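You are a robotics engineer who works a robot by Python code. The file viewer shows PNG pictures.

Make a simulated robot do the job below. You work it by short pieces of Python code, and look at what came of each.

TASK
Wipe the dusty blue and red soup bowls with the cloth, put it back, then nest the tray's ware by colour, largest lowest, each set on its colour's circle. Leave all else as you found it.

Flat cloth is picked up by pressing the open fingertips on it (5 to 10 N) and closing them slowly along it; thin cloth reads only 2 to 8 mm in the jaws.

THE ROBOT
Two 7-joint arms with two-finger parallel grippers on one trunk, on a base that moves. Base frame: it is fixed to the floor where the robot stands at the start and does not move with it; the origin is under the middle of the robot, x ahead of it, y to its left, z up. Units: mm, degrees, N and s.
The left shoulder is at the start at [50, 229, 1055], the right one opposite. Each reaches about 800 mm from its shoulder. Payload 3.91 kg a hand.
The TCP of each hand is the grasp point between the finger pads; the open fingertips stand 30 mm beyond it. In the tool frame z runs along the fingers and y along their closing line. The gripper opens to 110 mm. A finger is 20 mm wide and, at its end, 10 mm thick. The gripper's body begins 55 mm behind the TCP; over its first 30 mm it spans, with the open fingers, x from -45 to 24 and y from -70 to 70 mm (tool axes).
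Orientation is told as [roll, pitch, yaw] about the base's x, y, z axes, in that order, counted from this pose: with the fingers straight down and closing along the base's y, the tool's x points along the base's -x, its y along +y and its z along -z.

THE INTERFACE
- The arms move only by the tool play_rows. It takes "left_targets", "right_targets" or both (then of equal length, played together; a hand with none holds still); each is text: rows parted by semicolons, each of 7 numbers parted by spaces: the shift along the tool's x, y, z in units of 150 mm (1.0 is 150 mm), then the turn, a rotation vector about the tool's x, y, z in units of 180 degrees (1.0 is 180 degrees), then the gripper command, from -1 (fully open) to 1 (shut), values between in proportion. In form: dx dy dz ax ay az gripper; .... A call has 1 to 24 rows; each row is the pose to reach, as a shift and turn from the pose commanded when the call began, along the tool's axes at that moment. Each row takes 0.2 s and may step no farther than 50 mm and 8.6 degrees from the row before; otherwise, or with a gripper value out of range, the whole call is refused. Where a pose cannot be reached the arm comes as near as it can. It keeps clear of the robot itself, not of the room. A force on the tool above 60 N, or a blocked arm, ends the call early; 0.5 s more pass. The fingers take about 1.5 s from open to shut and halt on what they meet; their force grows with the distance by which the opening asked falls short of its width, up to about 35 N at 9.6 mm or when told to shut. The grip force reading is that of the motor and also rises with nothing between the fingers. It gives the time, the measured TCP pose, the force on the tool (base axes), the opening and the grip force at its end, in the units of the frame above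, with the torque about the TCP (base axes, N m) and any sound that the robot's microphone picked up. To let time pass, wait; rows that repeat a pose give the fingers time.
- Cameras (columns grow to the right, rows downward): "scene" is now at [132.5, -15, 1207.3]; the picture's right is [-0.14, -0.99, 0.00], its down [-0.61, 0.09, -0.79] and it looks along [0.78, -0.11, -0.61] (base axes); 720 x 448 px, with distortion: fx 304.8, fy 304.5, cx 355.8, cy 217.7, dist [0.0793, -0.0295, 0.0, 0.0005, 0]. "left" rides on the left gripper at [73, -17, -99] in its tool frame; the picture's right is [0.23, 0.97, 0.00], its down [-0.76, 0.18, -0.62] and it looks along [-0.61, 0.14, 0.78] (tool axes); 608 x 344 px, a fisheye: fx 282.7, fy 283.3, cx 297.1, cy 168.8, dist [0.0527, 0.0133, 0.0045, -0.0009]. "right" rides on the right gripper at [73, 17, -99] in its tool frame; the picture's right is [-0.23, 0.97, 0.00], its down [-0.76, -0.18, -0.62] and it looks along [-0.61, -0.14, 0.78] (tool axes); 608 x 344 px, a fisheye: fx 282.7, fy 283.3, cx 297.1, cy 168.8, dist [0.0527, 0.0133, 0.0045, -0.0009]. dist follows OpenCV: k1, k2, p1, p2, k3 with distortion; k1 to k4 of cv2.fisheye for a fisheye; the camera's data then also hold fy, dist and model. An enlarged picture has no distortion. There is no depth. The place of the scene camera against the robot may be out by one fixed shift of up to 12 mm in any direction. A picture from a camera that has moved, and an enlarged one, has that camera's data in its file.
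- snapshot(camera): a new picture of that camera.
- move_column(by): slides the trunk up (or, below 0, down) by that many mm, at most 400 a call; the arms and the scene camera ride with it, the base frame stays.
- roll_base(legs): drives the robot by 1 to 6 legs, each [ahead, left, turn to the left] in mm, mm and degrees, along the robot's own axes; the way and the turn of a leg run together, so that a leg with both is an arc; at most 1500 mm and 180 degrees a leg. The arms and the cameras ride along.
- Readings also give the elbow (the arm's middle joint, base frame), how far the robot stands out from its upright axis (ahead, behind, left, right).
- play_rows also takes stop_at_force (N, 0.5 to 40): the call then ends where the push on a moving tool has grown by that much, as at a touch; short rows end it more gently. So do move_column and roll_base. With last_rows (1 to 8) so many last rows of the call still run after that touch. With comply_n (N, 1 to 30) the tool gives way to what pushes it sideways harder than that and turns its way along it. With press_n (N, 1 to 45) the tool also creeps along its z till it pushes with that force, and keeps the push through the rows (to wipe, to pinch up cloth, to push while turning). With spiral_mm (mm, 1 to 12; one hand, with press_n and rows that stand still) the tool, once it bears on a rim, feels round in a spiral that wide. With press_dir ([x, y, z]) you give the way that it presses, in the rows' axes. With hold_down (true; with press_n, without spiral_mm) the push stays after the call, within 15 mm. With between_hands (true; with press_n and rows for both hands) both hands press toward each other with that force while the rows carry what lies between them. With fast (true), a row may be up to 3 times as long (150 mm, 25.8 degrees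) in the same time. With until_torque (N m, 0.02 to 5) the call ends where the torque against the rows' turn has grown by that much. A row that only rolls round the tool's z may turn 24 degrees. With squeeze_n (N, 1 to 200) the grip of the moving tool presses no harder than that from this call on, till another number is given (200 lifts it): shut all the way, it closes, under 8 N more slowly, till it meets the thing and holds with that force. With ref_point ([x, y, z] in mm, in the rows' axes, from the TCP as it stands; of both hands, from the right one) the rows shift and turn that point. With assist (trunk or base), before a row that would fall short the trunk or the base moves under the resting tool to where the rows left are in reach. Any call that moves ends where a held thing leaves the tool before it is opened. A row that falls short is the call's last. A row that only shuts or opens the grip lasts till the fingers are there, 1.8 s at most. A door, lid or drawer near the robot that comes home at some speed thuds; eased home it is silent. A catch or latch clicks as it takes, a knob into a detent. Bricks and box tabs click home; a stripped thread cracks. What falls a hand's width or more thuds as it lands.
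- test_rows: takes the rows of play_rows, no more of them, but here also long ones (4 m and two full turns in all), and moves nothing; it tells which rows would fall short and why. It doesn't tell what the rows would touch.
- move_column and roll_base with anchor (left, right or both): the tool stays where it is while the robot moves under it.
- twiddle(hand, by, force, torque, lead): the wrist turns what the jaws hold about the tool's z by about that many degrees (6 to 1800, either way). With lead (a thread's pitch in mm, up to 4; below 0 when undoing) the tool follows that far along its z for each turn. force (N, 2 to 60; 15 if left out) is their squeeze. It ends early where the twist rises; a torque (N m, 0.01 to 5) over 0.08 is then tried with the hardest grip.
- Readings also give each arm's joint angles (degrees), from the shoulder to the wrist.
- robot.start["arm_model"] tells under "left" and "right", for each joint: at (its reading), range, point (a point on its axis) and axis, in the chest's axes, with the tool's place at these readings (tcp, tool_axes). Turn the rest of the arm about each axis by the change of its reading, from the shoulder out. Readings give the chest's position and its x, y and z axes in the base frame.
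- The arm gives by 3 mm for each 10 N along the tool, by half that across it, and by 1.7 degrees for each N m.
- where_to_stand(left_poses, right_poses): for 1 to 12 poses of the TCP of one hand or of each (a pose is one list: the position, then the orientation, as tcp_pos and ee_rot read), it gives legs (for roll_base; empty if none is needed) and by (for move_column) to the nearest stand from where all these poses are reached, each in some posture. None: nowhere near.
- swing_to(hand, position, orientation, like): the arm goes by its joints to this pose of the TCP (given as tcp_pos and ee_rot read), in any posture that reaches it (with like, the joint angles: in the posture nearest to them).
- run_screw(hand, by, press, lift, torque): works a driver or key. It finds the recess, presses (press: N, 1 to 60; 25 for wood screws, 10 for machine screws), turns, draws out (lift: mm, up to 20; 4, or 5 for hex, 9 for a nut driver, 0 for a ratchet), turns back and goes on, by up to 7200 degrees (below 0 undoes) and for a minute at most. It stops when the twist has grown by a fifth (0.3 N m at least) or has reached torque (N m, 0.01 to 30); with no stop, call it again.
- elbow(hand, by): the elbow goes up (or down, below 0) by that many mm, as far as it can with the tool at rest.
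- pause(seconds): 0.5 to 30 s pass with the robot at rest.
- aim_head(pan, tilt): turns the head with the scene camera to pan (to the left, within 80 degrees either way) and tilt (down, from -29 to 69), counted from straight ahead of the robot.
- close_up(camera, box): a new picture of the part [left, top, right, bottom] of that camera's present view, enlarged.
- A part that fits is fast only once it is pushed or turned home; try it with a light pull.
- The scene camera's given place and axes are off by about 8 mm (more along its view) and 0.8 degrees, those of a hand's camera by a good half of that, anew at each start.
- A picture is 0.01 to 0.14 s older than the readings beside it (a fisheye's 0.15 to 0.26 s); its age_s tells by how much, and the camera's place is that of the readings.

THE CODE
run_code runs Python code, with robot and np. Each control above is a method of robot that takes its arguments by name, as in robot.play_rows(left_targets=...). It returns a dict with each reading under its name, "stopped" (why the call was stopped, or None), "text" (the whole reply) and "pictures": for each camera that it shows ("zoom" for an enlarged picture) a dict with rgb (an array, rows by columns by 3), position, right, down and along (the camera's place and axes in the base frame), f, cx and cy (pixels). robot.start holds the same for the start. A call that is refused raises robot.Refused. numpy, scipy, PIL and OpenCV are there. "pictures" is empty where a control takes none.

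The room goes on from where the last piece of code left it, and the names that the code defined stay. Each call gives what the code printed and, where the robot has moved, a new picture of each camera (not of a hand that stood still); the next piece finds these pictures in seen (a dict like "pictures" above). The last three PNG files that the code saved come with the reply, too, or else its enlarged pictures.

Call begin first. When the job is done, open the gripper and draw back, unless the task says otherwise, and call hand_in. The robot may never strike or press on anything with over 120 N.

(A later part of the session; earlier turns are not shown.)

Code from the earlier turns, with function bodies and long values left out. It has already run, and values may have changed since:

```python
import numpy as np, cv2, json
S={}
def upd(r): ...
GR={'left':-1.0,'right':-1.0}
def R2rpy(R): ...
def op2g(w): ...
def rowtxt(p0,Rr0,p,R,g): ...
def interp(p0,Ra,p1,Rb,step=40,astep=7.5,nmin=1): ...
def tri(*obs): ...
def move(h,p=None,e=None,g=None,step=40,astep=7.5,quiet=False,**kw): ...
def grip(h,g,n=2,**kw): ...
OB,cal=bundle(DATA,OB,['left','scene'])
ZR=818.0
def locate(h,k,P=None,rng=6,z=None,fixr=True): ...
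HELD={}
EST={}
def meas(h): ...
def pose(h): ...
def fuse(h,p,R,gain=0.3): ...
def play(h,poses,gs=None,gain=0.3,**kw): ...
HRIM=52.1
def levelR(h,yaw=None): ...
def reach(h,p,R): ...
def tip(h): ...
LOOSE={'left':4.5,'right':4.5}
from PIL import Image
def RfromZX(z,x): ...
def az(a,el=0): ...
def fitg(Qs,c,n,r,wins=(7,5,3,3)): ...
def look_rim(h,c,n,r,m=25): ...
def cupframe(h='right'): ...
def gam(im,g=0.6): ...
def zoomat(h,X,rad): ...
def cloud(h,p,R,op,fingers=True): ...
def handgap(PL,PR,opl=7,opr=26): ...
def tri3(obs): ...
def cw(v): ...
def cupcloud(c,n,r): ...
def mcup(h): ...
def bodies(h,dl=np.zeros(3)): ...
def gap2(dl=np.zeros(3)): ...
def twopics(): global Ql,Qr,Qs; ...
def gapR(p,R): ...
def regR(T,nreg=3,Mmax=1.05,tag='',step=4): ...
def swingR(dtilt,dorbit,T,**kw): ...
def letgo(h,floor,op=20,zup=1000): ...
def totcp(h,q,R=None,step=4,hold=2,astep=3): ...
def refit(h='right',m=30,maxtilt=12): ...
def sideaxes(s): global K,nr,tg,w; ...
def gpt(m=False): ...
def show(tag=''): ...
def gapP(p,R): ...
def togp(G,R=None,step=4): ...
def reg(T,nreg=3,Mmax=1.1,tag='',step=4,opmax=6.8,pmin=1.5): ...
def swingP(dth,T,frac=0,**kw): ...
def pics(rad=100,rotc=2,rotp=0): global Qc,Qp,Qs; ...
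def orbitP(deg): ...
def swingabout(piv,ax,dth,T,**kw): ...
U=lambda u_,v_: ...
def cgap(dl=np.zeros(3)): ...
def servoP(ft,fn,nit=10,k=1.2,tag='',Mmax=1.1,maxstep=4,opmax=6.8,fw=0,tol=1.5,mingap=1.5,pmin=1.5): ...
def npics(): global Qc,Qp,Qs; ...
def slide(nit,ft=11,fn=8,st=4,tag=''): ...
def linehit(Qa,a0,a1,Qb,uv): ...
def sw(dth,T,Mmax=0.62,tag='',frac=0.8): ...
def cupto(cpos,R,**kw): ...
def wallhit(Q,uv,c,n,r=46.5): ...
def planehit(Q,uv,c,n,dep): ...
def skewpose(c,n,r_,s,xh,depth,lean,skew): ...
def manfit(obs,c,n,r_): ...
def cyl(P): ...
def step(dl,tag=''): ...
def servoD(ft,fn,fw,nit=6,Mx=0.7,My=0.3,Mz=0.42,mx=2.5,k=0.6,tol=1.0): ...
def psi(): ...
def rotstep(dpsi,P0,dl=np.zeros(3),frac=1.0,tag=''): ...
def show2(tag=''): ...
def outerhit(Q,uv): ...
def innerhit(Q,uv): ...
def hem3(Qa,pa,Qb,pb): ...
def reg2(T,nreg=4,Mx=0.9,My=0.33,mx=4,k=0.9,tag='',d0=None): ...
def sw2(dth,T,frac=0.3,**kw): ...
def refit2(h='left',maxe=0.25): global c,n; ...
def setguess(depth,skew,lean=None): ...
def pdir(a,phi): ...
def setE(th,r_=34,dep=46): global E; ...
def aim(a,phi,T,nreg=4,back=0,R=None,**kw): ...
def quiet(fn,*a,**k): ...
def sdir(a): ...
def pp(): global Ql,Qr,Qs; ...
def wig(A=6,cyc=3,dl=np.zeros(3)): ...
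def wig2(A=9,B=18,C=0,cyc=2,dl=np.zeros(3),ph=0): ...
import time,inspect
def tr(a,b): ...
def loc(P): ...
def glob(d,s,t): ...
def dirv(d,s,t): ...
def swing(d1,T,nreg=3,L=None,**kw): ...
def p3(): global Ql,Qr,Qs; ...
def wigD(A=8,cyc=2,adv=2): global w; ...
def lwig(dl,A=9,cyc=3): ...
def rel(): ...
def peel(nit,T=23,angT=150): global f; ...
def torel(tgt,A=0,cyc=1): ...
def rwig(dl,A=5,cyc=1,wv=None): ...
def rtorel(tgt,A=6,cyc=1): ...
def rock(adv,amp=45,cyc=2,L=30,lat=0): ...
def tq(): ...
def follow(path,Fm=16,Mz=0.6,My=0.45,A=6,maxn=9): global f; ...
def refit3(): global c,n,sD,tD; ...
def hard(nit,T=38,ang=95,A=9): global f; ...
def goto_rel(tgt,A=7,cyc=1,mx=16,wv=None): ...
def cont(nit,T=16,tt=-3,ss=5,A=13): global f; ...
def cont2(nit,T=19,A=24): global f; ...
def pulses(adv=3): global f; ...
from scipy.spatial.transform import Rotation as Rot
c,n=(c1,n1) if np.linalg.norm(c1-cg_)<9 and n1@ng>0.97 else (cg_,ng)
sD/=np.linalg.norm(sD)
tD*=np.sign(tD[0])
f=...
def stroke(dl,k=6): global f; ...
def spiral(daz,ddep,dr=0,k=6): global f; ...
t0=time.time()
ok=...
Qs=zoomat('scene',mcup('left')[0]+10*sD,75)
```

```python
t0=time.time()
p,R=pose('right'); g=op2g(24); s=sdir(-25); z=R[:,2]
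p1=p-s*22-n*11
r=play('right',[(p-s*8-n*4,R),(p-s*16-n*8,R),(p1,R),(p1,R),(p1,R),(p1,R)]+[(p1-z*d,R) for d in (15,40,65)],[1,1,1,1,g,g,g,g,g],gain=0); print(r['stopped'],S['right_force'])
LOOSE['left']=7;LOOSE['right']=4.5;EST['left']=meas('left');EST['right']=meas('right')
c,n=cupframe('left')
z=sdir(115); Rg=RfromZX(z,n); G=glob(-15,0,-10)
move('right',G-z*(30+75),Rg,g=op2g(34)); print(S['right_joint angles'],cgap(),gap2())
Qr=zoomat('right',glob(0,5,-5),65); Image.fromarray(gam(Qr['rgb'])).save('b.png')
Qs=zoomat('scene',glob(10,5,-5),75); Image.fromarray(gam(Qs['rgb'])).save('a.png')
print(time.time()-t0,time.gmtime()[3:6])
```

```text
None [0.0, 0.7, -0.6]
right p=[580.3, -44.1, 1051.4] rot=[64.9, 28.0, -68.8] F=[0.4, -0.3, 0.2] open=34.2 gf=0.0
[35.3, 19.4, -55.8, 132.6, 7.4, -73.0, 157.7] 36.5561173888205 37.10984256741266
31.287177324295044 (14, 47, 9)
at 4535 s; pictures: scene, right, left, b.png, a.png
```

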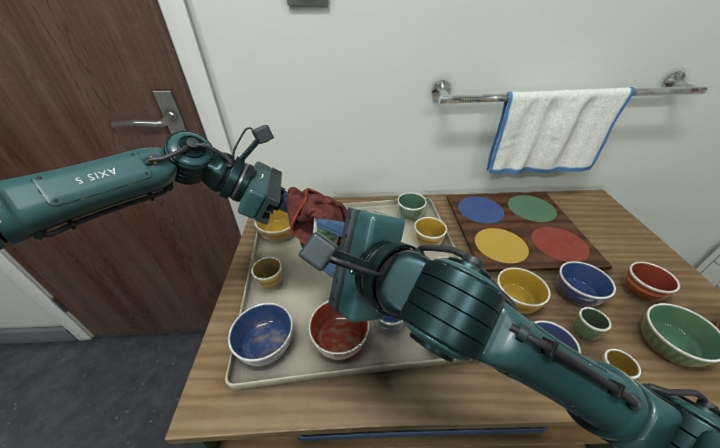

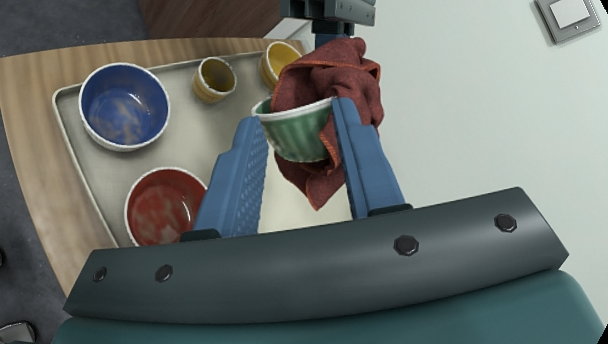

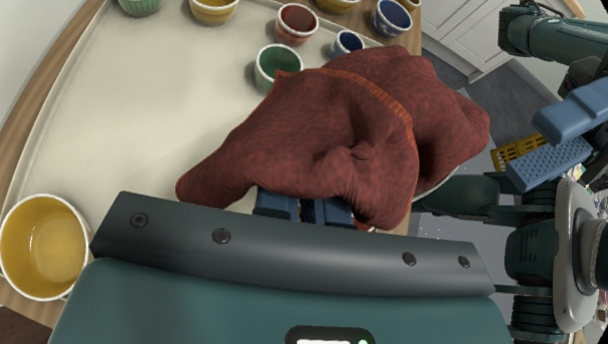

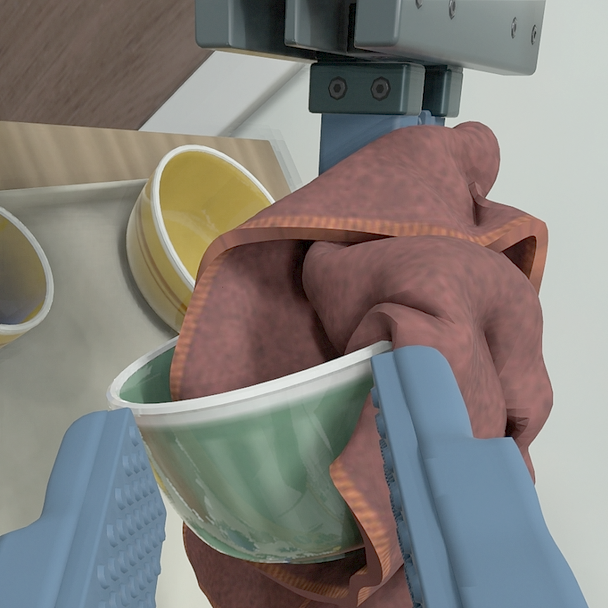

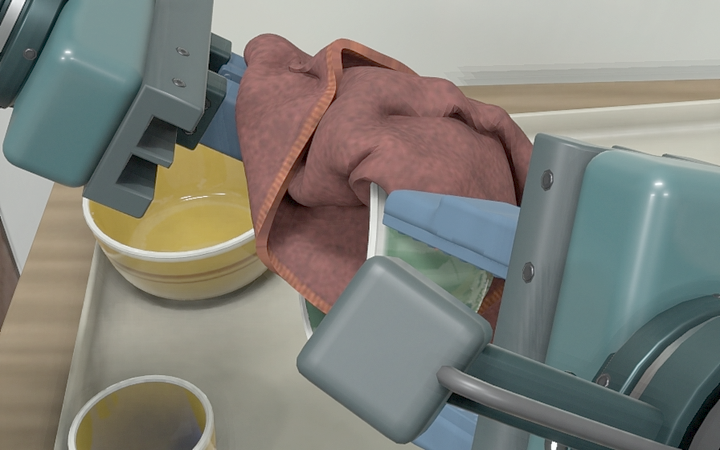

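```python
t0=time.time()
B,e=tr((262,255),(207,252)); print(loc(B),e)
try: print(outerhit(Qr,(333,467)))
except Exception: pass
p,R=pose('right'); z=R[:,2]; yv=R[:,1]*np.sign(R[:,1]@sD)
G=B-n*8+z*22-yv*1; g=op2g(28)
ps=interp(p,R,G-z*(30+50),R,step=25)+interp(G-z*80,R,G-30*z,R,step=17)
gp=[round(gapP(*q),1) for q in ps]; print(gp)
r=play('right',ps+[ps[-1]]*2,[g]*len(ps)+[1,1],gain=0,squeeze_n=35); print(r['stopped'],S['right_opening'],S['right_grasp_force'],S['right_force'])
GP=np.array([0,0,15.]); LOOSE['left']=60;LOOSE['right']=60; print(rel())
def rto(tgt,A=0,cyc=0,wv=None):
    d=np.array(tgt,float)-rel(); return rwig(-d[0]*n+d[1]*sD+d[2]*tD,A,cyc,sdir(55) if wv is None else wv)
if S['right_opening']>1.2:
    f=rto((-42,22,-25))
    f=rto((-52,42,-32))
    for i in range(4):
        F=np.linalg.norm(f); M=tq()
        if S['left_opening']>6.5 or S['right_opening']<1.2 or abs(M[1])>0.62 or abs(M[0])>1.2: print('limit'); break
        f=rwig((n*0.95+sdir(-35)*0.3)*np.clip((16-F)*1.3+1,0,20),18 if F>5 else 0,1 if F>5 else 0,sdir(55))
        if rel()[0]<-125: break
Qs=zoomat('scene',mcup('left')[0]+10*sD,85); Image.fromarray(gam(Qs['rgb'])).save('a.png')
print(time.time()-t0,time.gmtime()[3:6])
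```

```text
[ -6.3 -30.7  20.7] 1.715449361111055
dep 17.2 r 46.2 az -60
[13.7, 1.6, 1.0, 1.7, 1.2, 1.1, 0.5]
stopped in row 6 (left hand): the force on the tool passed its limit at 64 N (the readings are from after the stop); the commanded pose is now the measured one 28.6 0.6 [-2.1, -1.7, 0.2]
[ -2.38  11.77 -54.96]
rel [-41.   20.4 -27.2] Fs -0.7 Fd 0.7 Ft -0.1 cg 32.1 gap 3 4.2 0.0 [ 0.03 -0.02  0.04] 15
rel [-52.7  44.6 -30.4] Fs -0.7 Fd -0.1 Ft 0.3 cg 44.3 gap 8 4.2 0.0 [ 0.05 -0.05  0.05] 18
limit
23.02958631515503 (14, 47, 55)
at 4540 s; hardest force stop 64 N; pictures: scene, right, left, a.png
```

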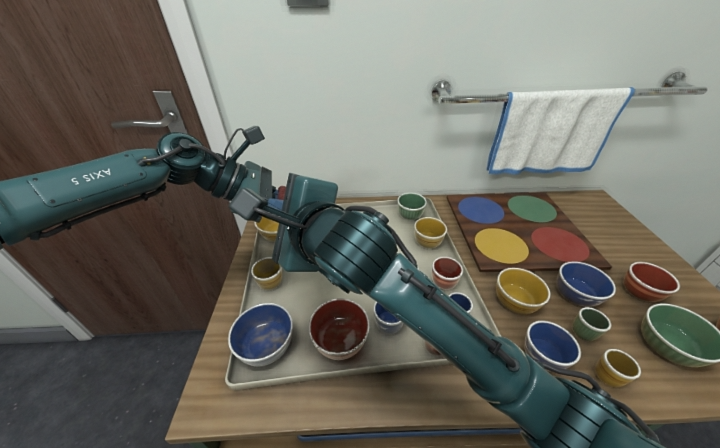

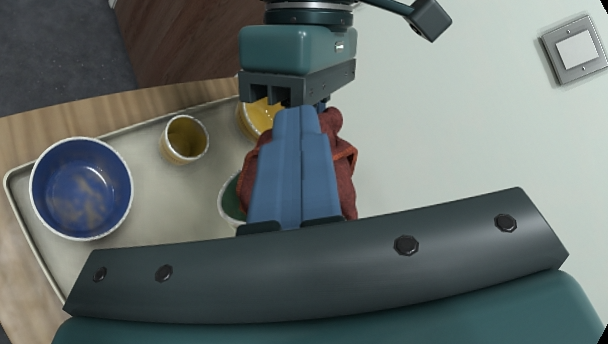

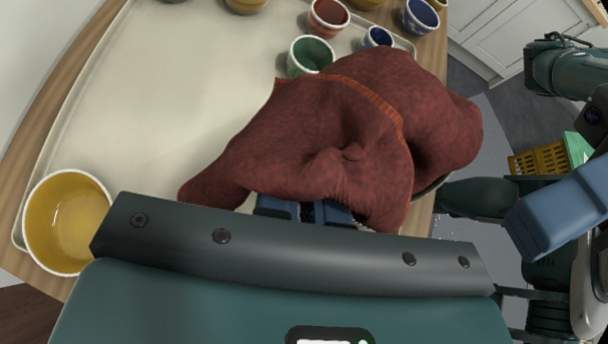

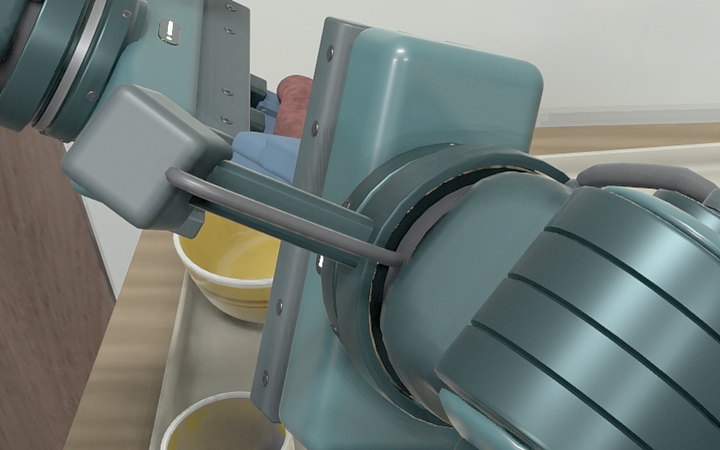

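```python
t0=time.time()
LOOSE['left']=7;LOOSE['right']=4.5;EST['left']=meas('left');EST['right']=meas('right')
c,n=cupframe('left'); s=sdir(-35); z=-s; Rg=RfromZX(z,n); G=c+19*n+s*30
move('right',G-z*(30+55),Rg,g=op2g(44)); print(S['right_joint angles'],cgap(),gap2())
Qr=zoomat('right',c+8*n+s*40,55); Image.fromarray(gam(Qr['rgb'])).save('b.png')
p,R=pose('right'); ps=[(p+z*d,R) for d in (12,24,34,44,52)]; gp=[round(gapP(*q),1) for q in ps]; print(gp)
if min(gp)>3:
    r=play('right',ps,gain=0,stop_at_force=4); print(r['stopped'],S['right_force'])
    Qr=zoomat('right',c+8*n+s*40,55); Image.fromarray(gam(Qr['rgb'])).save('c.png')
    grip('right',1.0,n=2,squeeze_n=35); print(S['right_opening'],S['right_grasp_force'],S['right_force'])
    GP=np.array([0,0,18.]); LOOSE['left']=60;LOOSE['right']=60; print(rel())
    if S['right_opening']>1.2:
        f=rwig(n*10+s*12,5,1,sdir(55))
        for i in range(4):
            F=np.linalg.norm(f); M=tq()
            if S['left_opening']>6.5 or S['right_opening']<1.2 or abs(M[1])>0.62 or abs(M[0])>1.2: print('limit'); break
            f=rwig((n*0.92+s*0.4)*np.clip((16-F)*1.3+1,0,20),18 if F>5 else 0,1 if F>5 else 0,sdir(55))
            if rel()[0]<-95: break
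Qs=zoomat('scene',mcup('left')[0]+10*sD,85); Image.fromarray(gam(Qs['rgb'])).save('a.png')
print(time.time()-t0,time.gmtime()[3:6])
```

```text
right p=[644.7, -31.0, 1083.2] rot=[35.9, 26.8, -65.7] F=[0.0, -0.6, 0.0] open=44.0 gf=0.0
[52.1, 5.9, -39.0, 106.0, 48.3, -92.5, 134.1] 36.475478383620754 37.7125768646507
[27.4, 17.3, 11.8, 11.2, 11.2]
None [-0.3, 0.2, 0.5]
0.0 27.3 [0.0, -0.7, -0.5]
[-21.65  35.65 -26.36]
29.150319814682007 (14, 48, 45)
at 4545 s; pictures: scene, right, b.png, c.png, a.png
```

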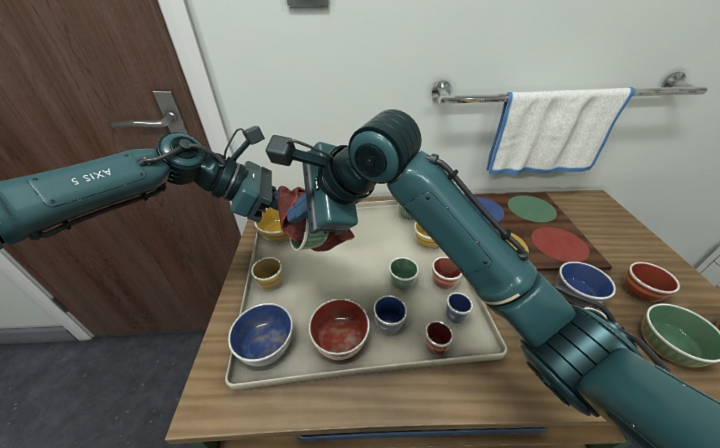

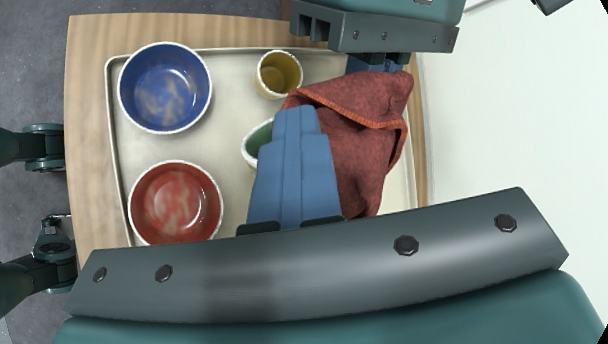

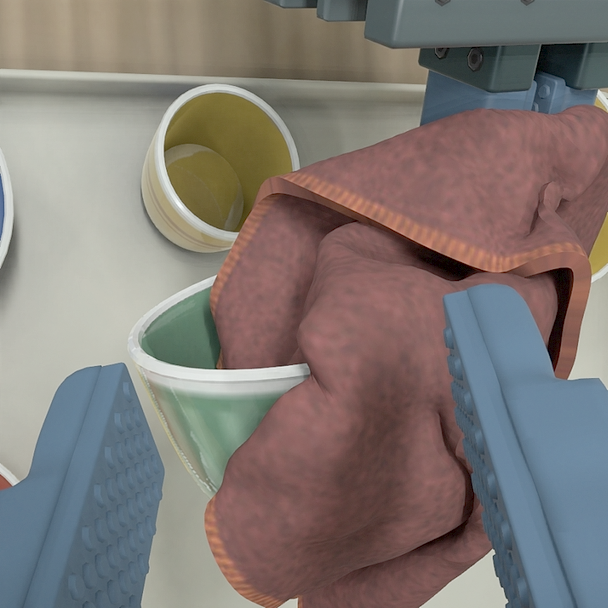

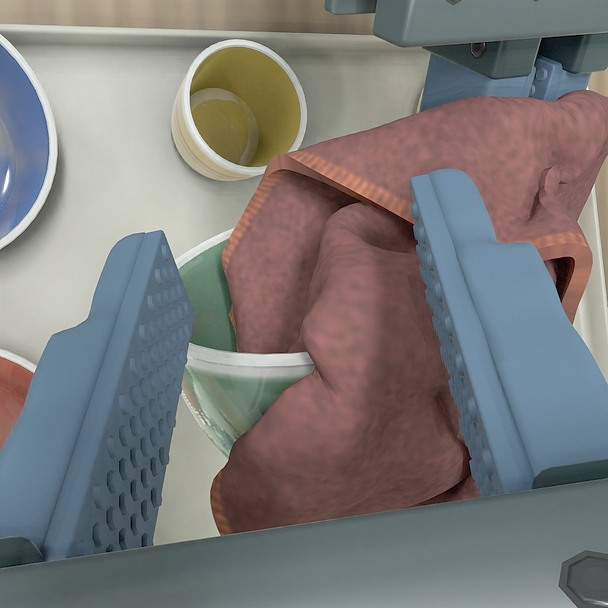

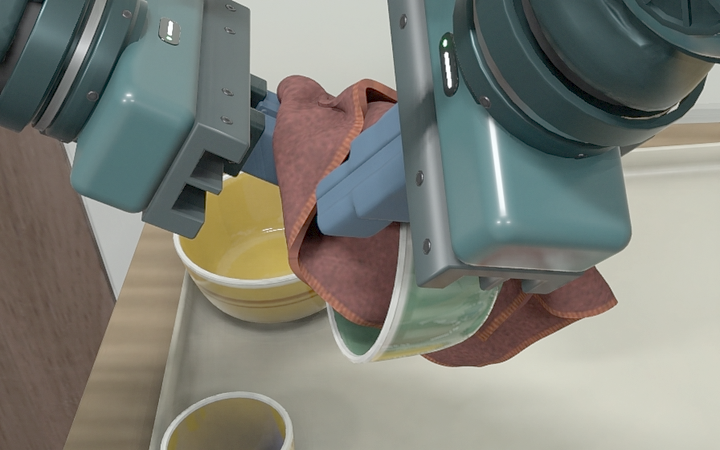

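```python
t0=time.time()
p,R=pose('right'); z=R[:,2]; g=op2g(38)
p1=p-z*30-n*31
r=play('right',[(p-z*15,R),(p-z*30,R),(p-z*30-n*15,R),(p1,R),(p1,R)],[g]*5,gain=0)
r=play('right',[(p1+z*d,R) for d in (6,11,15,19)],gain=0,stop_at_force=3); print(r['stopped'],S['right_force'],cyl(tip('right')))
p,R=meas('right'); EST['right']=(p,R)
if r['stopped']: p=p-z*1.0
play('right',[(p,R)]*3,[g,1,1],gain=0,squeeze_n=35); print(S['right_opening'],S['right_grasp_force'],S['right_force'])
GP=np.array([0,0,24.]); LOOSE['left']=60;LOOSE['right']=60; print(rel())
if S['right_opening']>1.2:
    f=rwig(n*12+s*5,6,1,sdir(55))
    for i in range(4):
        F=np.linalg.norm(f); M=tq()
        if S['left_opening']>6.5 or S['right_opening']<1.2 or abs(M[1])>0.65 or abs(M[0])>1.2: print('limit'); break
        f=rwig((n*0.95+s*0.25)*np.clip((16-F)*1.3+1,0,22),18 if F>5 else 0,1 if F>5 else 0,sdir(55))
        if rel()[0]<-70: break
Qs=zoomat('scene',mcup('left')[0]+10*sD,85); Image.fromarray(gam(Qs['rgb'])).save('a.png')
print(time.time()-t0,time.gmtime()[3:6])
```

```text
None [-0.4, -0.9, 1.0] dep 9.8 r 43.2 az -35
6.6 23.1 [-5.0, -2.5, 2.2]
[  9.97  39.75 -31.54]
rel [  6.   41.2 -31.4] Fs -0.7 Fd -7.6 Ft -0.5 cg -1.9 gap 1 4.2 5.5 [-0.49  0.16  0.2 ] 32
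rel [-14.6  44.7 -34.3] Fs -0.3 Fd 0.4 Ft -0.4 cg 4.2 gap 5 4.2 5.3 [ 0.03 -0.04  0.04] 42
rel [-34.2  49.5 -39.7] Fs -0.6 Fd 0.3 Ft 0.2 cg 23.8 gap 25 4.2 5.3 [ 0.03 -0.    0.03] 46
rel [-54.3  54.7 -43.1] Fs -0.3 Fd -0.1 Ft 0.1 cg 43.8 gap 31 4.1 5.3 [ 0.01 -0.06  0.05] 52
rel [-75.7  59.1 -48.5] Fs -0.2 Fd 0.0 Ft -0.2 cg 65.2 gap 38 4.1 5.3 [ 0.04 -0.02  0.04] 61
65.62387156486511 (14, 50, 11)
at 4557 s; pictures: scene, right, a.png
```

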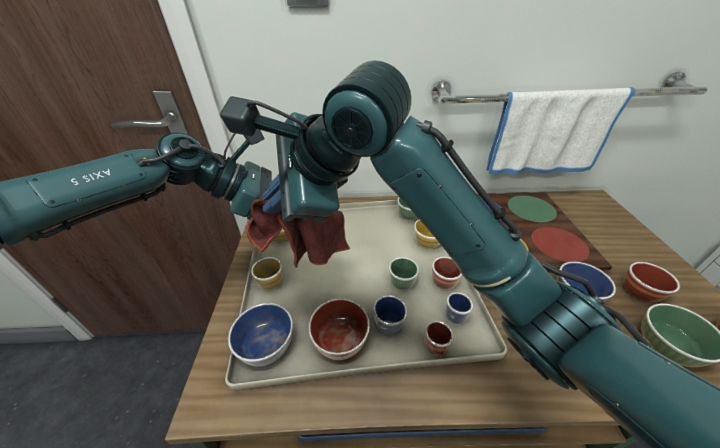

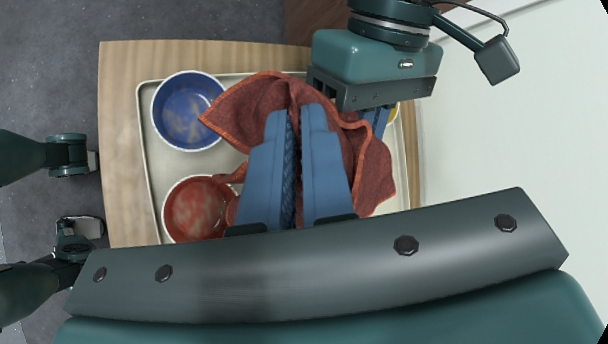

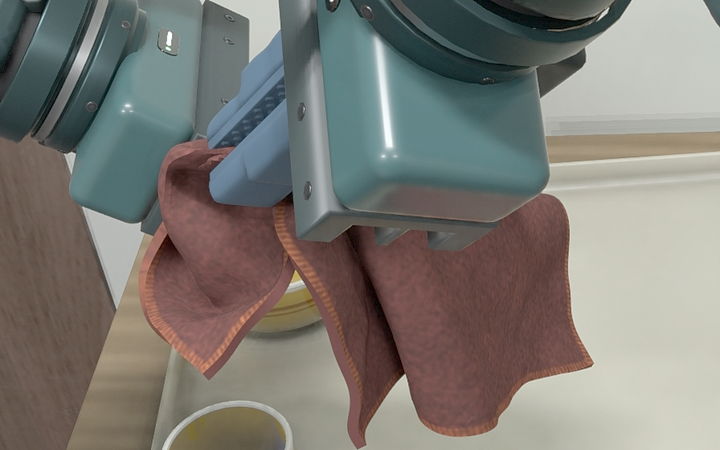

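```python
t0=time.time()
LOOSE['left']=7;LOOSE['right']=4.5;EST['left']=meas('left');EST['right']=meas('right')
def play2(PL,PR,gl=None,gr=None,**kw):
    N=max(len(PL),len(PR)); PL=list(PL)+[PL[-1]]*(N-len(PL)); PR=list(PR)+[PR[-1]]*(N-len(PR))
    gs={'left':list(gl) if gl is not None else [GR['left']],'right':list(gr) if gr is not None else [GR['right']]}
    for h in gs: gs[h]+= [gs[h][-1]]*(N-len(gs[h]))
    for i in range(0,N,24):
        a={}
        for h,P in (('left',PL),('right',PR)):
            p0,Ra=pose(h); a[h+'_targets']='; '.join(rowtxt(p0,Ra,p,R,g) for (p,R),g in zip(P[i:i+24],gs[h][i:i+24]))
        r=upd(robot.play_rows(**a,**kw)); bad=r['stopped'] or 'out of reach' in r['text']
        for h,P in (('left',PL),('right',PR)):
            j=min(N,i+24)-1; GR[h]=gs[h][j]
            if bad: EST[h]=meas(h)
            else: fuse(h,np.array(P[j][0],float),P[j][1],0.3)
        if bad: print('STOP/SHORT',r['stopped'],[l for l in r['text'].split('\n') if 'out of reach' in l]); return False
    return True
pl,Rl=pose('left'); pr,Rr_=pose('right')
PL=interp(pl,Rl,pl+[35,25,-80],Rl,step=16); PR=interp(pr,Rr_,pr+[-15,-10,60],Rr_,step=12)
R2=RfromZX([0.55,0.55,-0.63],[0.3,0.5,0.8])
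PR+=interp(*PR[-1],np.array([620,-190,1130.]),R2,step=35,astep=8)
play2(PL,PR); print(S['left_force'],S['right_force'],S['right_opening'],S['right_joint angles'])
c,n=cupframe('left'); Ql=look_rim('left',c,n,46.5,m=35); Image.fromarray(gam(Ql['rgb'])).save('c.png')
Qs=zoomat('scene',c,80); Image.fromarray(gam(Qs['rgb'])).save('a.png')
p,R=meas('left'); piv=p+R[:,2]*10; res=[]
for a in (-20,-8,0,8,20):
    Rq=Rot.from_rotvec(R[:,1]*np.radians(a)).as_matrix()
    try:
        c1,n1,N,e=fitg([Qs,Ql],piv+Rq@(c-piv),Rq@n,46.5,wins=(25,16,10,7,5,3)); v=p+30*R[:,2]-c1; print(a,c1.round(1),n1.round(2),N,'%.2f'%e,'tipdep %.1f r %.1f'%(-v@n1,np.linalg.norm(v-n1*(v@n1)))); res.append((N,c1,n1,e))
    except Exception as ex: print(a,ex)
print(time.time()-t0,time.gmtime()[3:6])
```

```text
[0.4, -0.1, -2.1] [-0.8, -0.2, 0.4] 5.2 [40.7, 11.8, -9.4, 124.4, 50.1, -107.3, 169.1]
-20 [734.3  42.7 909.9] [-0.29  0.87  0.4 ] 110 0.37 tipdep 36.5 r 40.1
-8 [734.3  42.7 909.9] [-0.29  0.87  0.4 ] 110 0.39 tipdep 36.5 r 40.1
0 [734.3  42.7 909.9] [-0.29  0.87  0.4 ] 111 0.36 tipdep 36.5 r 40.1
8 [734.2  42.5 908.9] [-0.28  0.87  0.4 ] 110 0.37 tipdep 35.5 r 40.6
20 [734.2  42.5 908.8] [-0.28  0.87  0.4 ] 112 0.36 tipdep 35.4 r 40.6
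29.909749507904053 (14, 51, 47)
at 4561 s; pictures: scene, right, left, c.png, a.png
```

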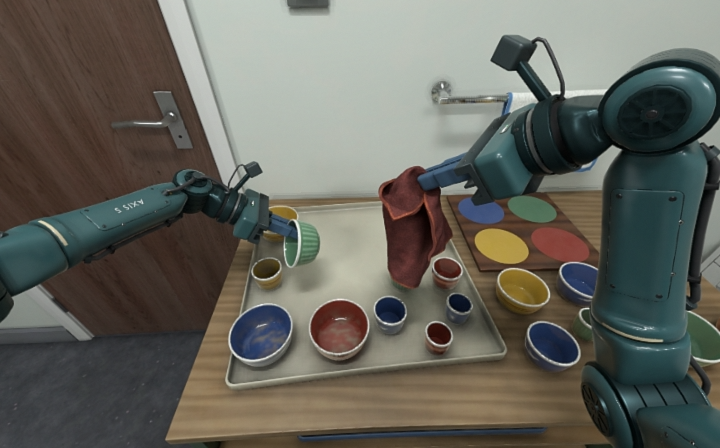

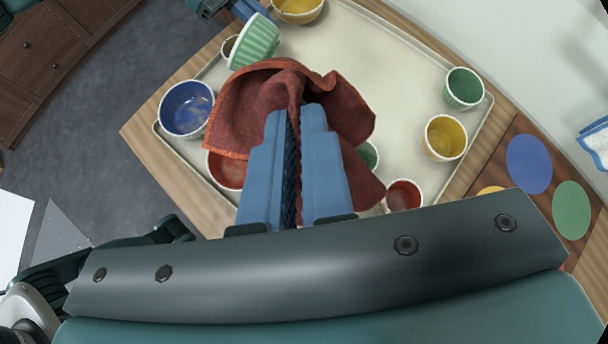

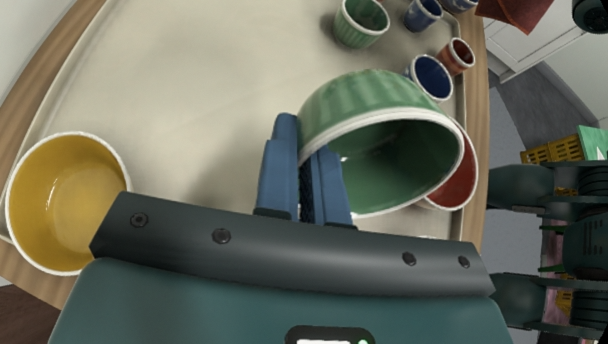

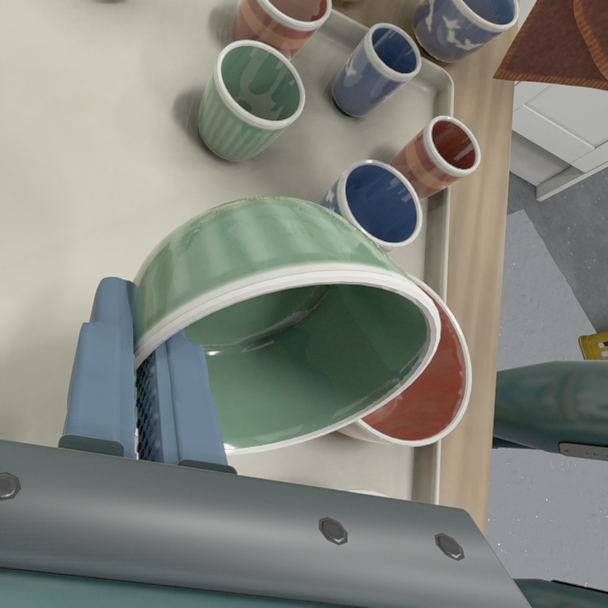

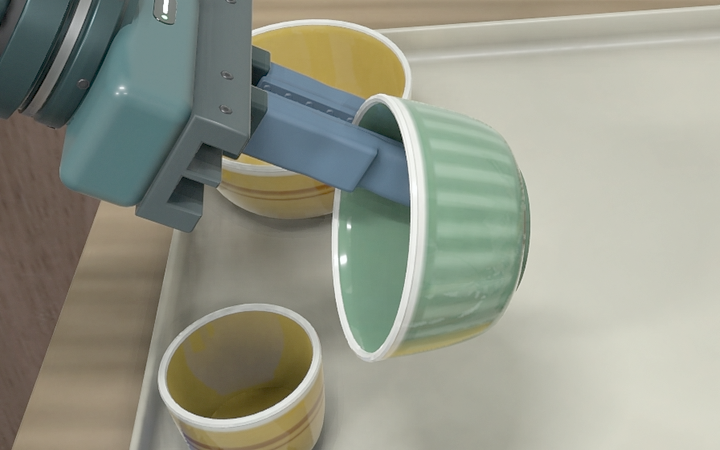

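```python
t0=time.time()
p,R=meas('left'); c=np.array([734.3,42.6,909.5]); n=np.array([-0.285,0.87,0.4]); n/=np.linalg.norm(n)
H=HELD['left']; H.pop('cs',None); H.pop('ns',None); H.update(c=R.T@(c-p),n=R.T@n,R=R,k='G2')
R1=levelR('left'); best=None
for dy in range(-60,61,15):
    Rq=Rot.from_euler('z',dy,degrees=True).as_matrix()@R1; t=np.array([735,-15,764.4+HRIM])-Rq@H['c']; rc=reach('left',t,Rq); sc=max(rc,575)+abs(dy)*0.3
    if best is None or sc<best[0]: best=(sc,dy,rc,Rq,t)
_,dy,rc,R1,t=best; print(dy,rc,t,R2rpy(R1))
pl,Rl=pose('left'); cc=pl+Rl@H['c']
ps=[(a-b@H['c'],b) for a,b in interp(cc,Rl,np.array([735,-15,900.]),R1,step=30,astep=8)]+interp(t+[0,0,82],R1,t+[0,0,10],R1,step=36)
r=play('left',ps,gain=0.3); print(r['stopped'],[l for l in r['text'].split('\n') if 'out of reach' in l])
if not r['stopped'] and 'out of reach' not in r['text']:
    r=play('left',[(t+[0,0,d],R1) for d in (5,1,-3,-7)],stop_at_force=2.5); print(r['stopped'],meas('left')[0]-t)
    p,R=pose('left'); g=op2g(20); z=R[:,2]
    play('left',[(p,R)]*2+[(p-z*d,R) for d in (12,30,55,90)],[g]*6,gain=0); HELD['left']=None; OB['G2'][:3]=[735,-15,ZR]
    y,N,e=locate('left','G2',rng=10); print(y,N,e)
    if N>25 and e<0.5: OB['G2'][:2]=y[:2]
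    Rl2=RfromZX([0.25,-0.93,-0.25],[0,0,1.])
    r=move('left',[620,0,975],Rl2,g=op2g(50),astep=8.4); print(S['left_joint angles'])
    Ql=zoomat('left',np.array([650,-170,1000.]),170); Image.fromarray(gam(Ql['rgb'])).save('c.png')
    Qs=zoomat('scene',np.array([650,-170,1010.]),150); Image.fromarray(gam(Qs['rgb'])).save('a.png')
print(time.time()-t0,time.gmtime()[3:6])
```

```text
60 605.4553751212829 [743.58  29.28 809.37] [ 10.5  -12.57 166.78]
None []
stopped in row 4 (left hand): the force on the tool changed by as much as was asked; the commanded pose now lies on the row's line, as far along as the tool got [-0.38 -0.38  2.93]
[734.27 -13.23 818.    46.86] 66 0.25233974204494203
left p=[621.2, -0.7, 973.0] rot=[0.7, 75.2, 105.8] F=[0.5, 0.4, -0.1] open=50.2 gf=0.0
[45.8, 56.4, -68.7, 110.1, -49.9, 20.8, -71.3]
53.067547082901 (14, 53, 3)
at 4573 s; pictures: scene, left, c.png, a.png
```

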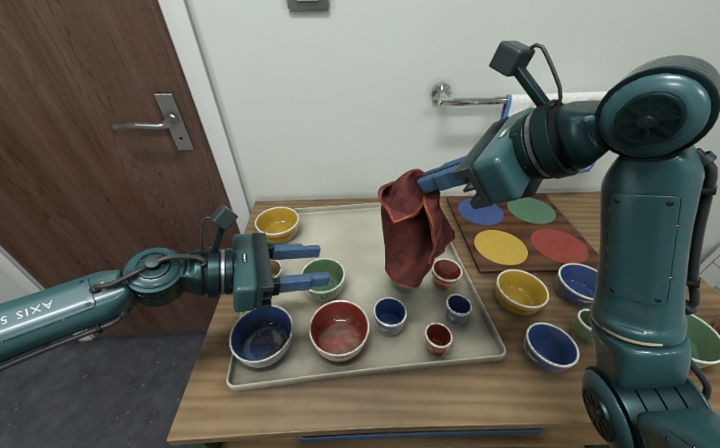

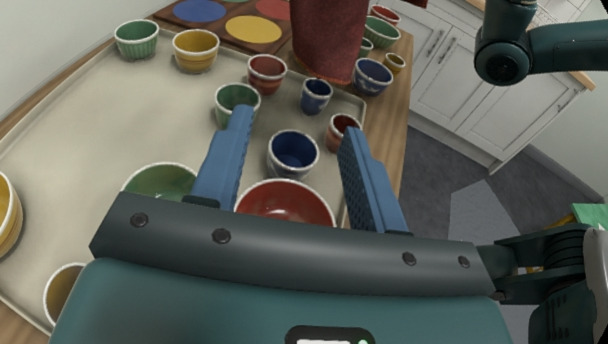

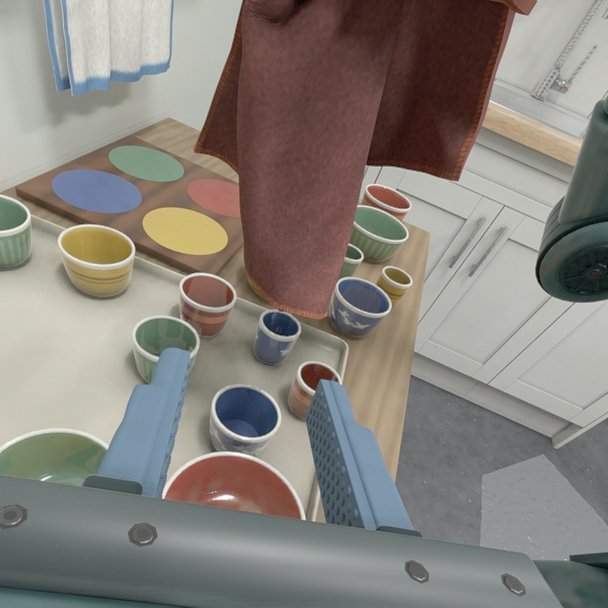

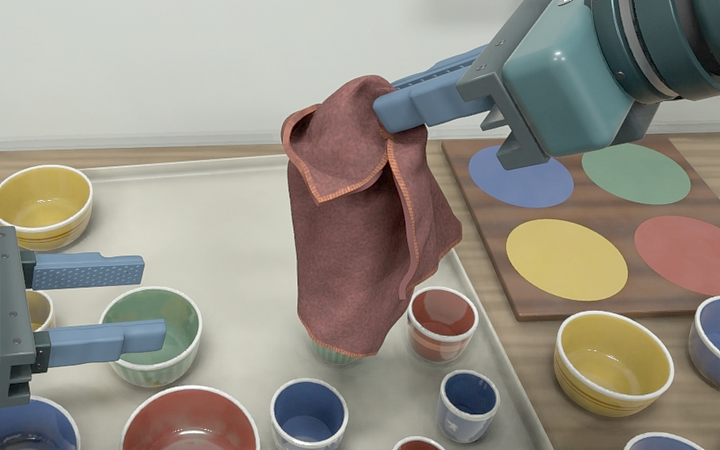

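```python
t0=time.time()
Pa,e=tri((Ql,322,316),(Qs,375,354)); Pb,e2=tri((Ql,247,280),(Qs,299,316)); print(Pa,e,Pb,e2)
for nm,a,b in (('C',(460,180),(403,297)),('A',(197,152),(460,238))): print(nm,tri((Ql,*a),(Qs,*b)))
Pm=(Pa+Pb)/2; G=Pm+[0,0,24]; p,R=pose('left'); z=R[:,2]; g=op2g(80)
ps=interp(p,R,G-z*75,R,step=35)+interp(G-z*75,R,G-z*2,R,step=25)
r=play('left',ps+[ps[-1]]*3,[g]*(len(ps)+1)+[1,1],gain=0.3,squeeze_n=30); print(r['stopped'],S['left_opening'],S['left_grasp_force'])
GL=np.array([0,0,8.]); print('dist',np.linalg.norm(G-tip('right')))
if S['left_opening']>1.2:
    Rw=RfromZX([0.05,0.12,-1],[0.15,-1,0]); Rl3=RfromZX([0.25,-0.9,-0.35],[0,0,1.])
    T=np.array([610,-47,890.]); OFF=np.array([0,112,150.])
    pl,Rl=pose('left'); pr,Rr_=pose('right'); tr_=pr+30*Rr_[:,2]
    mid_r=np.array([615,-130,1000.]); mid_l=mid_r+[0,175,20]
    A=interp(tr_,Rr_,T,Rw,step=22,astep=8.2); N=len(A); PR=[];PL=[]; v0=pl+Rl@GL-tr_; L0=np.linalg.norm(v0); L1=np.linalg.norm(OFF)
    a0=np.arctan2(v0[2],v0[1]); a1=np.arctan2(OFF[2],OFF[1])
    for i,(q,Rq) in enumerate(A):
        s_=(i+1)/N; w_=min(1,s_*1.25); a=a0+(a1-a0)*w_; L=L0+(L1-L0)*w_; q=q+[0,0,45*np.sin(np.pi*s_)]
        v=np.array([v0[0]*(1-w_),L*np.cos(a),L*np.sin(a)]); Rk=Rl@Rot.from_rotvec(Rot.from_matrix(Rl.T@Rl3).as_rotvec()*s_).as_matrix()
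        PR.append((q-30*Rq[:,2],Rq)); PL.append((q+v-Rk@GL,Rk))
    print(N,v0,play2(PL,PR),S['right_joint angles'],S['left_opening'],S['right_opening'],S['left_force'])
Qs=zoomat('scene',np.array([610,-20,900.]),170); Image.fromarray(gam(Qs['rgb'])).save('a.png')
print(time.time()-t0,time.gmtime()[3:6])
```

```text
[ 608.5 -180.3  916.7] [5.3, 5.3] [ 651.4 -134.8  935. ] [11.1, 11.1]
C (array([ 570.3, -175.8, 1022.6]), [3.6, 3.6])
A (array([ 738.5, -277.9,  935.3]), [20.7, 20.7])
None 3.8 34.9
dist 161.76160735047574
STOP/SHORT None ['right hand out of reach, approached as far as the arm can: row 2 (row 2: joint 6, 7 at its end (1 is at the shoulder); short by 7.0 mm and 6.0 degrees)']
17 [  -4.95   10.89 -162.18] False [38.7, 1.1, -8.7, 126.0, 35.8, -115.0, 173.2] 3.8 5.2 [0.6, -3.9, 4.1]
24.592293977737427 (14, 53, 54)
at 4579 s; pictures: scene, right, left, a.png
```

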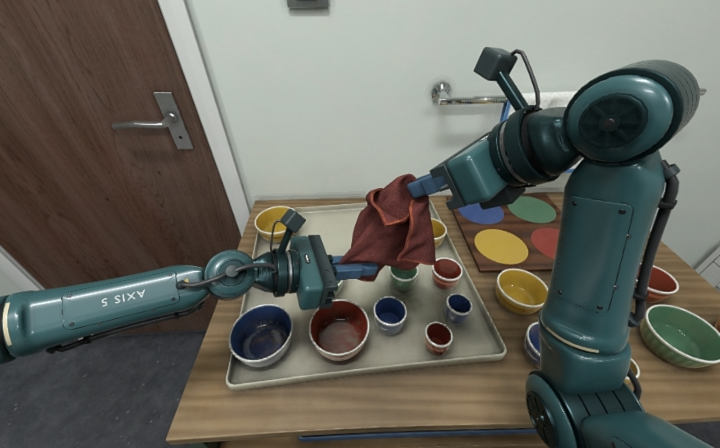

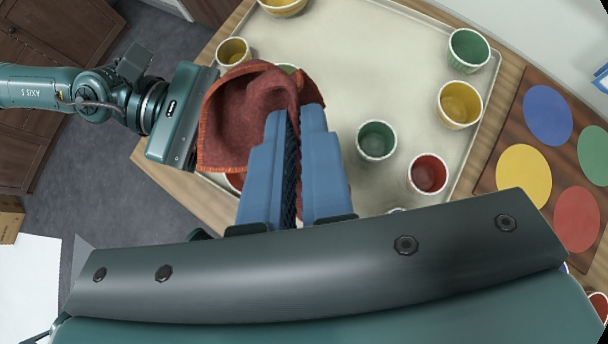

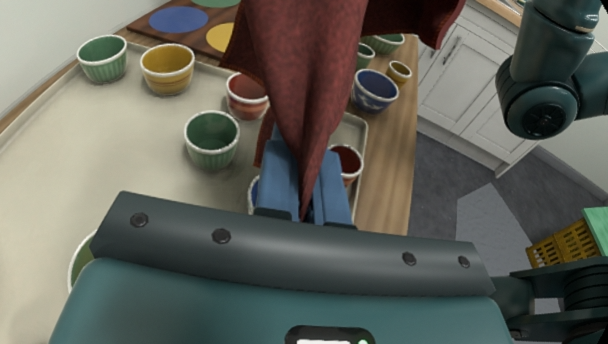

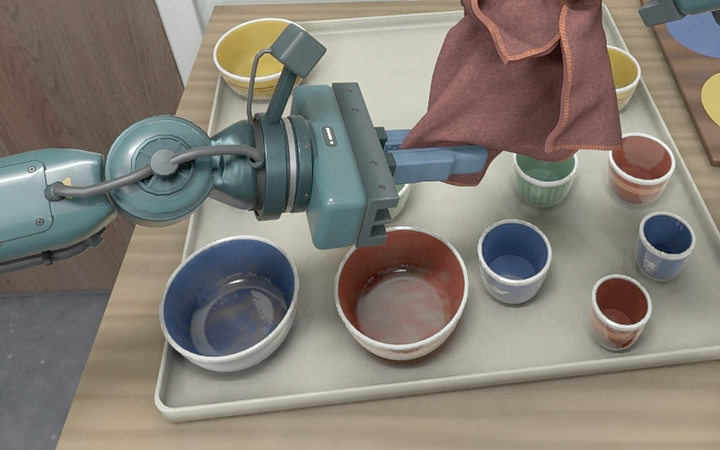

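```python
t0=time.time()
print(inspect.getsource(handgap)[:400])
pl,Rl=pose('left'); pr,Rr_=pose('right'); tr_=pr+30*Rr_[:,2]; v0=pl+Rl@GL-tr_; print(v0,np.linalg.norm(v0),az(Rr_[:,0]) if False else Rr_[:,0])
def camR(a,zv=(0.04,0.10,-1)): return RfromZX(zv,[np.cos(np.radians(a)),np.sin(np.radians(a)),0])
a0_=np.degrees(np.arctan2(Rr_[1,0],Rr_[0,0])); z0=Rr_[:,2]; zv=np.array([0.04,0.10,-1]); OFF=np.array([55,62,115.]); T=np.array([610,-47,965.]); N=24
PL=[];PR=[]; Rl3=RfromZX([0.25,-0.9,-0.35],[0,0,1.]); dirs=[v0/np.linalg.norm(v0),np.array([0.2,0.97,0]),OFF/np.linalg.norm(OFF)]
Rv_=camR(a0_); rv=Rot.from_matrix(Rr_.T@Rv_).as_rotvec()
for i in range(1,33):
    s_=i/32; s1=min(1,i/16); s2=np.clip((i-8)/24,0,1); w_=min(1,i/18)
    d=dirs[0]+(dirs[1]-dirs[0])*w_*2 if w_<0.5 else dirs[1]+(dirs[2]-dirs[1])*(w_*2-1); d/=np.linalg.norm(d); L=150+(np.linalg.norm(OFF)-150)*w_
    q=tr_+(T-tr_)*min(1,i/18)
    Rq=Rr_@Rot.from_rotvec(rv*s1).as_matrix()@Rot.from_rotvec([0,0,-np.radians((222-a0_)*s2)]).as_matrix()
    Rk=Rl@Rot.from_rotvec(Rot.from_matrix(Rl.T@Rl3).as_rotvec()*s_).as_matrix()
    PR.append((q-30*Rq[:,2],Rq)); PL.append((q+d*L-Rk@GL,Rk))
from scipy.spatial import cKDTree
def hg(a,b,ol=4,or_=5): return cKDTree(cloud('left',*a,ol)).query(cloud('right',*b,or_))[0].min()
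gp=[round(hg(a,b)) for a,b in zip(PL[::3]+[PL[-1]],PR[::3]+[PR[-1]])]; print(gp,PR[-1][1][:,0])
if min(gp)>8: print(play2(PL,PR),S['right_joint angles'],S['left_opening'],S['right_opening'],S['left_force'])
Qs=zoomat('scene',np.array([610,-20,930.]),170); Image.fromarray(gam(Qs['rgb'])).save('a.png')
print(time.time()-t0,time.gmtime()[3:6])
```

```text
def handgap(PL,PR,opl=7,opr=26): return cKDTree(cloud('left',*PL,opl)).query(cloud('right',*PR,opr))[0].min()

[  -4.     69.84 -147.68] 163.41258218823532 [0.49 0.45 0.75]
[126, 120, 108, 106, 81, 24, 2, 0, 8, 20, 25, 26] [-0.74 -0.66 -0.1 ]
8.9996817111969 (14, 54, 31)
at 4581 s; pictures: a.png
```

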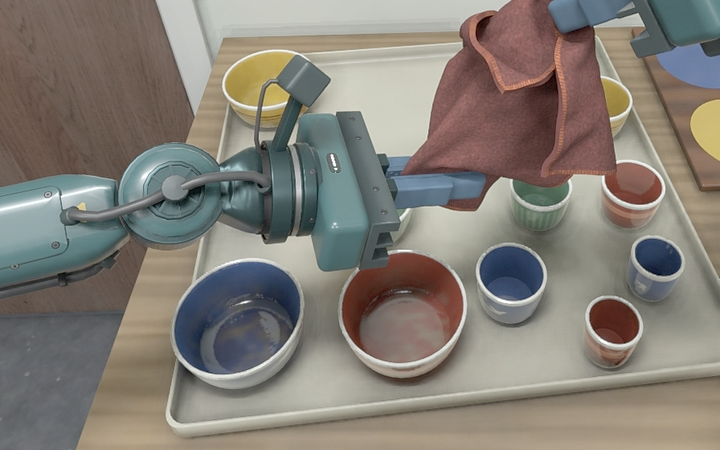

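```python
t0=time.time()
PL=[];PR=[]; T=np.array([610,-47,975.])
for i in range(1,32):
    s_=i/31; s1=min(1,i/14); s2=np.clip((i-4)/22,0,1); w_=min(0.5,i/20) if i<=22 else 0.5+(i-22)/18
    d=dirs[0]+(dirs[1]-dirs[0])*w_*2 if w_<0.5 else dirs[1]+(dirs[2]-dirs[1])*(w_*2-1); d/=np.linalg.norm(d); L=150+(np.linalg.norm(OFF)-150)*w_
    q=tr_+(T-tr_)*min(1,i/14)
    Rq=Rr_@Rot.from_rotvec(rv*s1).as_matrix()@Rot.from_rotvec([0,0,-np.radians((222-a0_)*s2)]).as_matrix()
    Rk=Rl@Rot.from_rotvec(Rot.from_matrix(Rl.T@Rl3).as_rotvec()*s_).as_matrix()
    PR.append((q-30*Rq[:,2],Rq)); PL.append((q+d*L-Rk@GL,Rk))
def dens(PL,PR,step=45,astep=8.3):
    oL=[];oR=[]; a=pose('left'); b=pose('right')
    for A,B in zip(PL,PR):
        k=max(len(interp(*a,*A,step,astep)),len(interp(*b,*B,step,astep))); oL+=interp(*a,*A,1e9,1e9,k); oR+=interp(*b,*B,1e9,1e9,k); a,b=A,B
    return oL,oR
gp=[round(hg(a,b)) for a,b in zip(PL[::3]+[PL[-1]],PR[::3]+[PR[-1]])]; print(gp)
PL,PR=dens(PL,PR); print(len(PL))
if min(gp)>8: print(play2(PL,PR),S['right_joint angles'],S['left_opening'],S['right_opening'],S['left_force'])
Qs=zoomat('scene',np.array([610,-20,930.]),170); Image.fromarray(gam(Qs['rgb'])).save('a.png')
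print(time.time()-t0,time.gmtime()[3:6])
```

```text
[126, 121, 110, 108, 104, 103, 106, 104, 81, 47, 26, 26]
41
STOP/SHORT None ['right hand out of reach, approached as far as the arm can: row 1 (row 1: joint 6, 7 at its end (1 is at the shoulder); short by 9.0 mm and 2.0 degrees)']
False [38.7, 1.0, -9.0, 125.6, 35.7, -115.0, 173.1] 3.8 5.2 [0.7, -3.0, 2.6]
7.383906841278076 (14, 54, 53)
at 4582 s; pictures: scene, left, a.png
```

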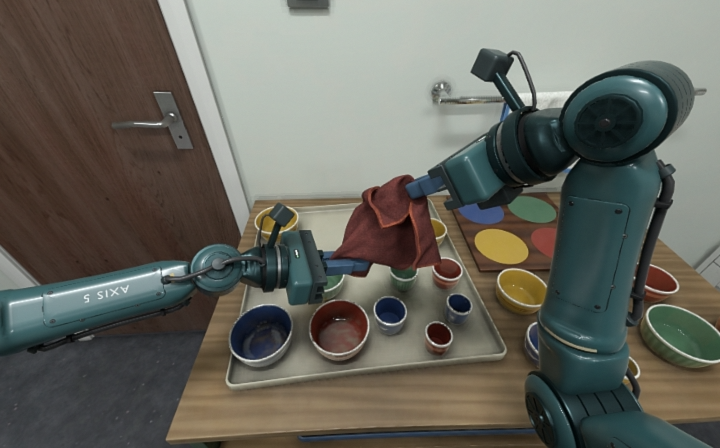

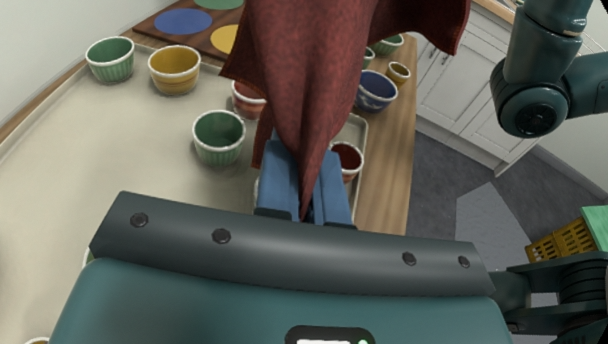

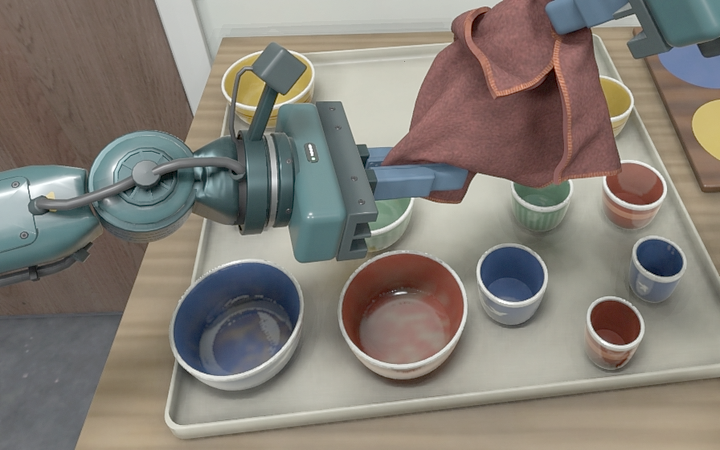

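```python
t0=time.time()
pl,Rl=pose('left'); pr,Rr_=pose('right'); tr_=pr+30*Rr_[:,2]; v0=pl+Rl@GL-tr_; dirs[0]=v0/np.linalg.norm(v0)
a0_=np.degrees(np.arctan2(Rr_[1,0],Rr_[0,0])); rv=Rot.from_matrix(Rr_.T@camR(a0_)).as_rotvec()
PL=[];PR=[]
for i in range(1,34):
    s_=i/33; s1=np.clip((i-9)/16,0,1); s2=np.clip(i/27,0,1); w_=min(0.5,i/20) if i<=25 else 0.5+(i-25)/16
    d=dirs[0]+(dirs[1]-dirs[0])*w_*2 if w_<0.5 else dirs[1]+(dirs[2]-dirs[1])*(w_*2-1); d/=np.linalg.norm(d); L=150+(np.linalg.norm(OFF)-150)*w_
    q=tr_+(T-tr_)*np.clip((i-1)/12,0,1)
    Rq=Rr_@Rot.from_rotvec(rv*s1).as_matrix()@Rot.from_rotvec([0,0,-np.radians((222-a0_)*s2)]).as_matrix()
    Rk=Rl@Rot.from_rotvec(Rot.from_matrix(Rl.T@Rl3).as_rotvec()*s_).as_matrix()
    PR.append((q-30*Rq[:,2],Rq)); PL.append((q+d*L-Rk@GL,Rk))
gp=[round(hg(a,b)) for a,b in zip(PL[::3]+[PL[-1]],PR[::3]+[PR[-1]])]; print(gp)
PL,PR=dens(PL,PR,48,8.5); print(len(PL))
if min(gp)>8: print(play2(PL,PR),S['right_joint angles'],S['left_opening'],S['right_opening'],S['left_force'])
Qs=zoomat('scene',np.array([610,-20,930.]),170); Image.fromarray(gam(Qs['rgb'])).save('a.png')
print(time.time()-t0,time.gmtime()[3:6])
```

```text
[124, 119, 112, 108, 105, 105, 107, 104, 103, 76, 42, 26]
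33
True [75.9, 10.1, -71.2, 91.1, 74.8, -99.0, 31.3] 3.9 5.0 [-5.5, -5.2, -15.8]
36.59254193305969 (14, 55, 47)
at 4591 s; pictures: scene, right, left, a.png
```

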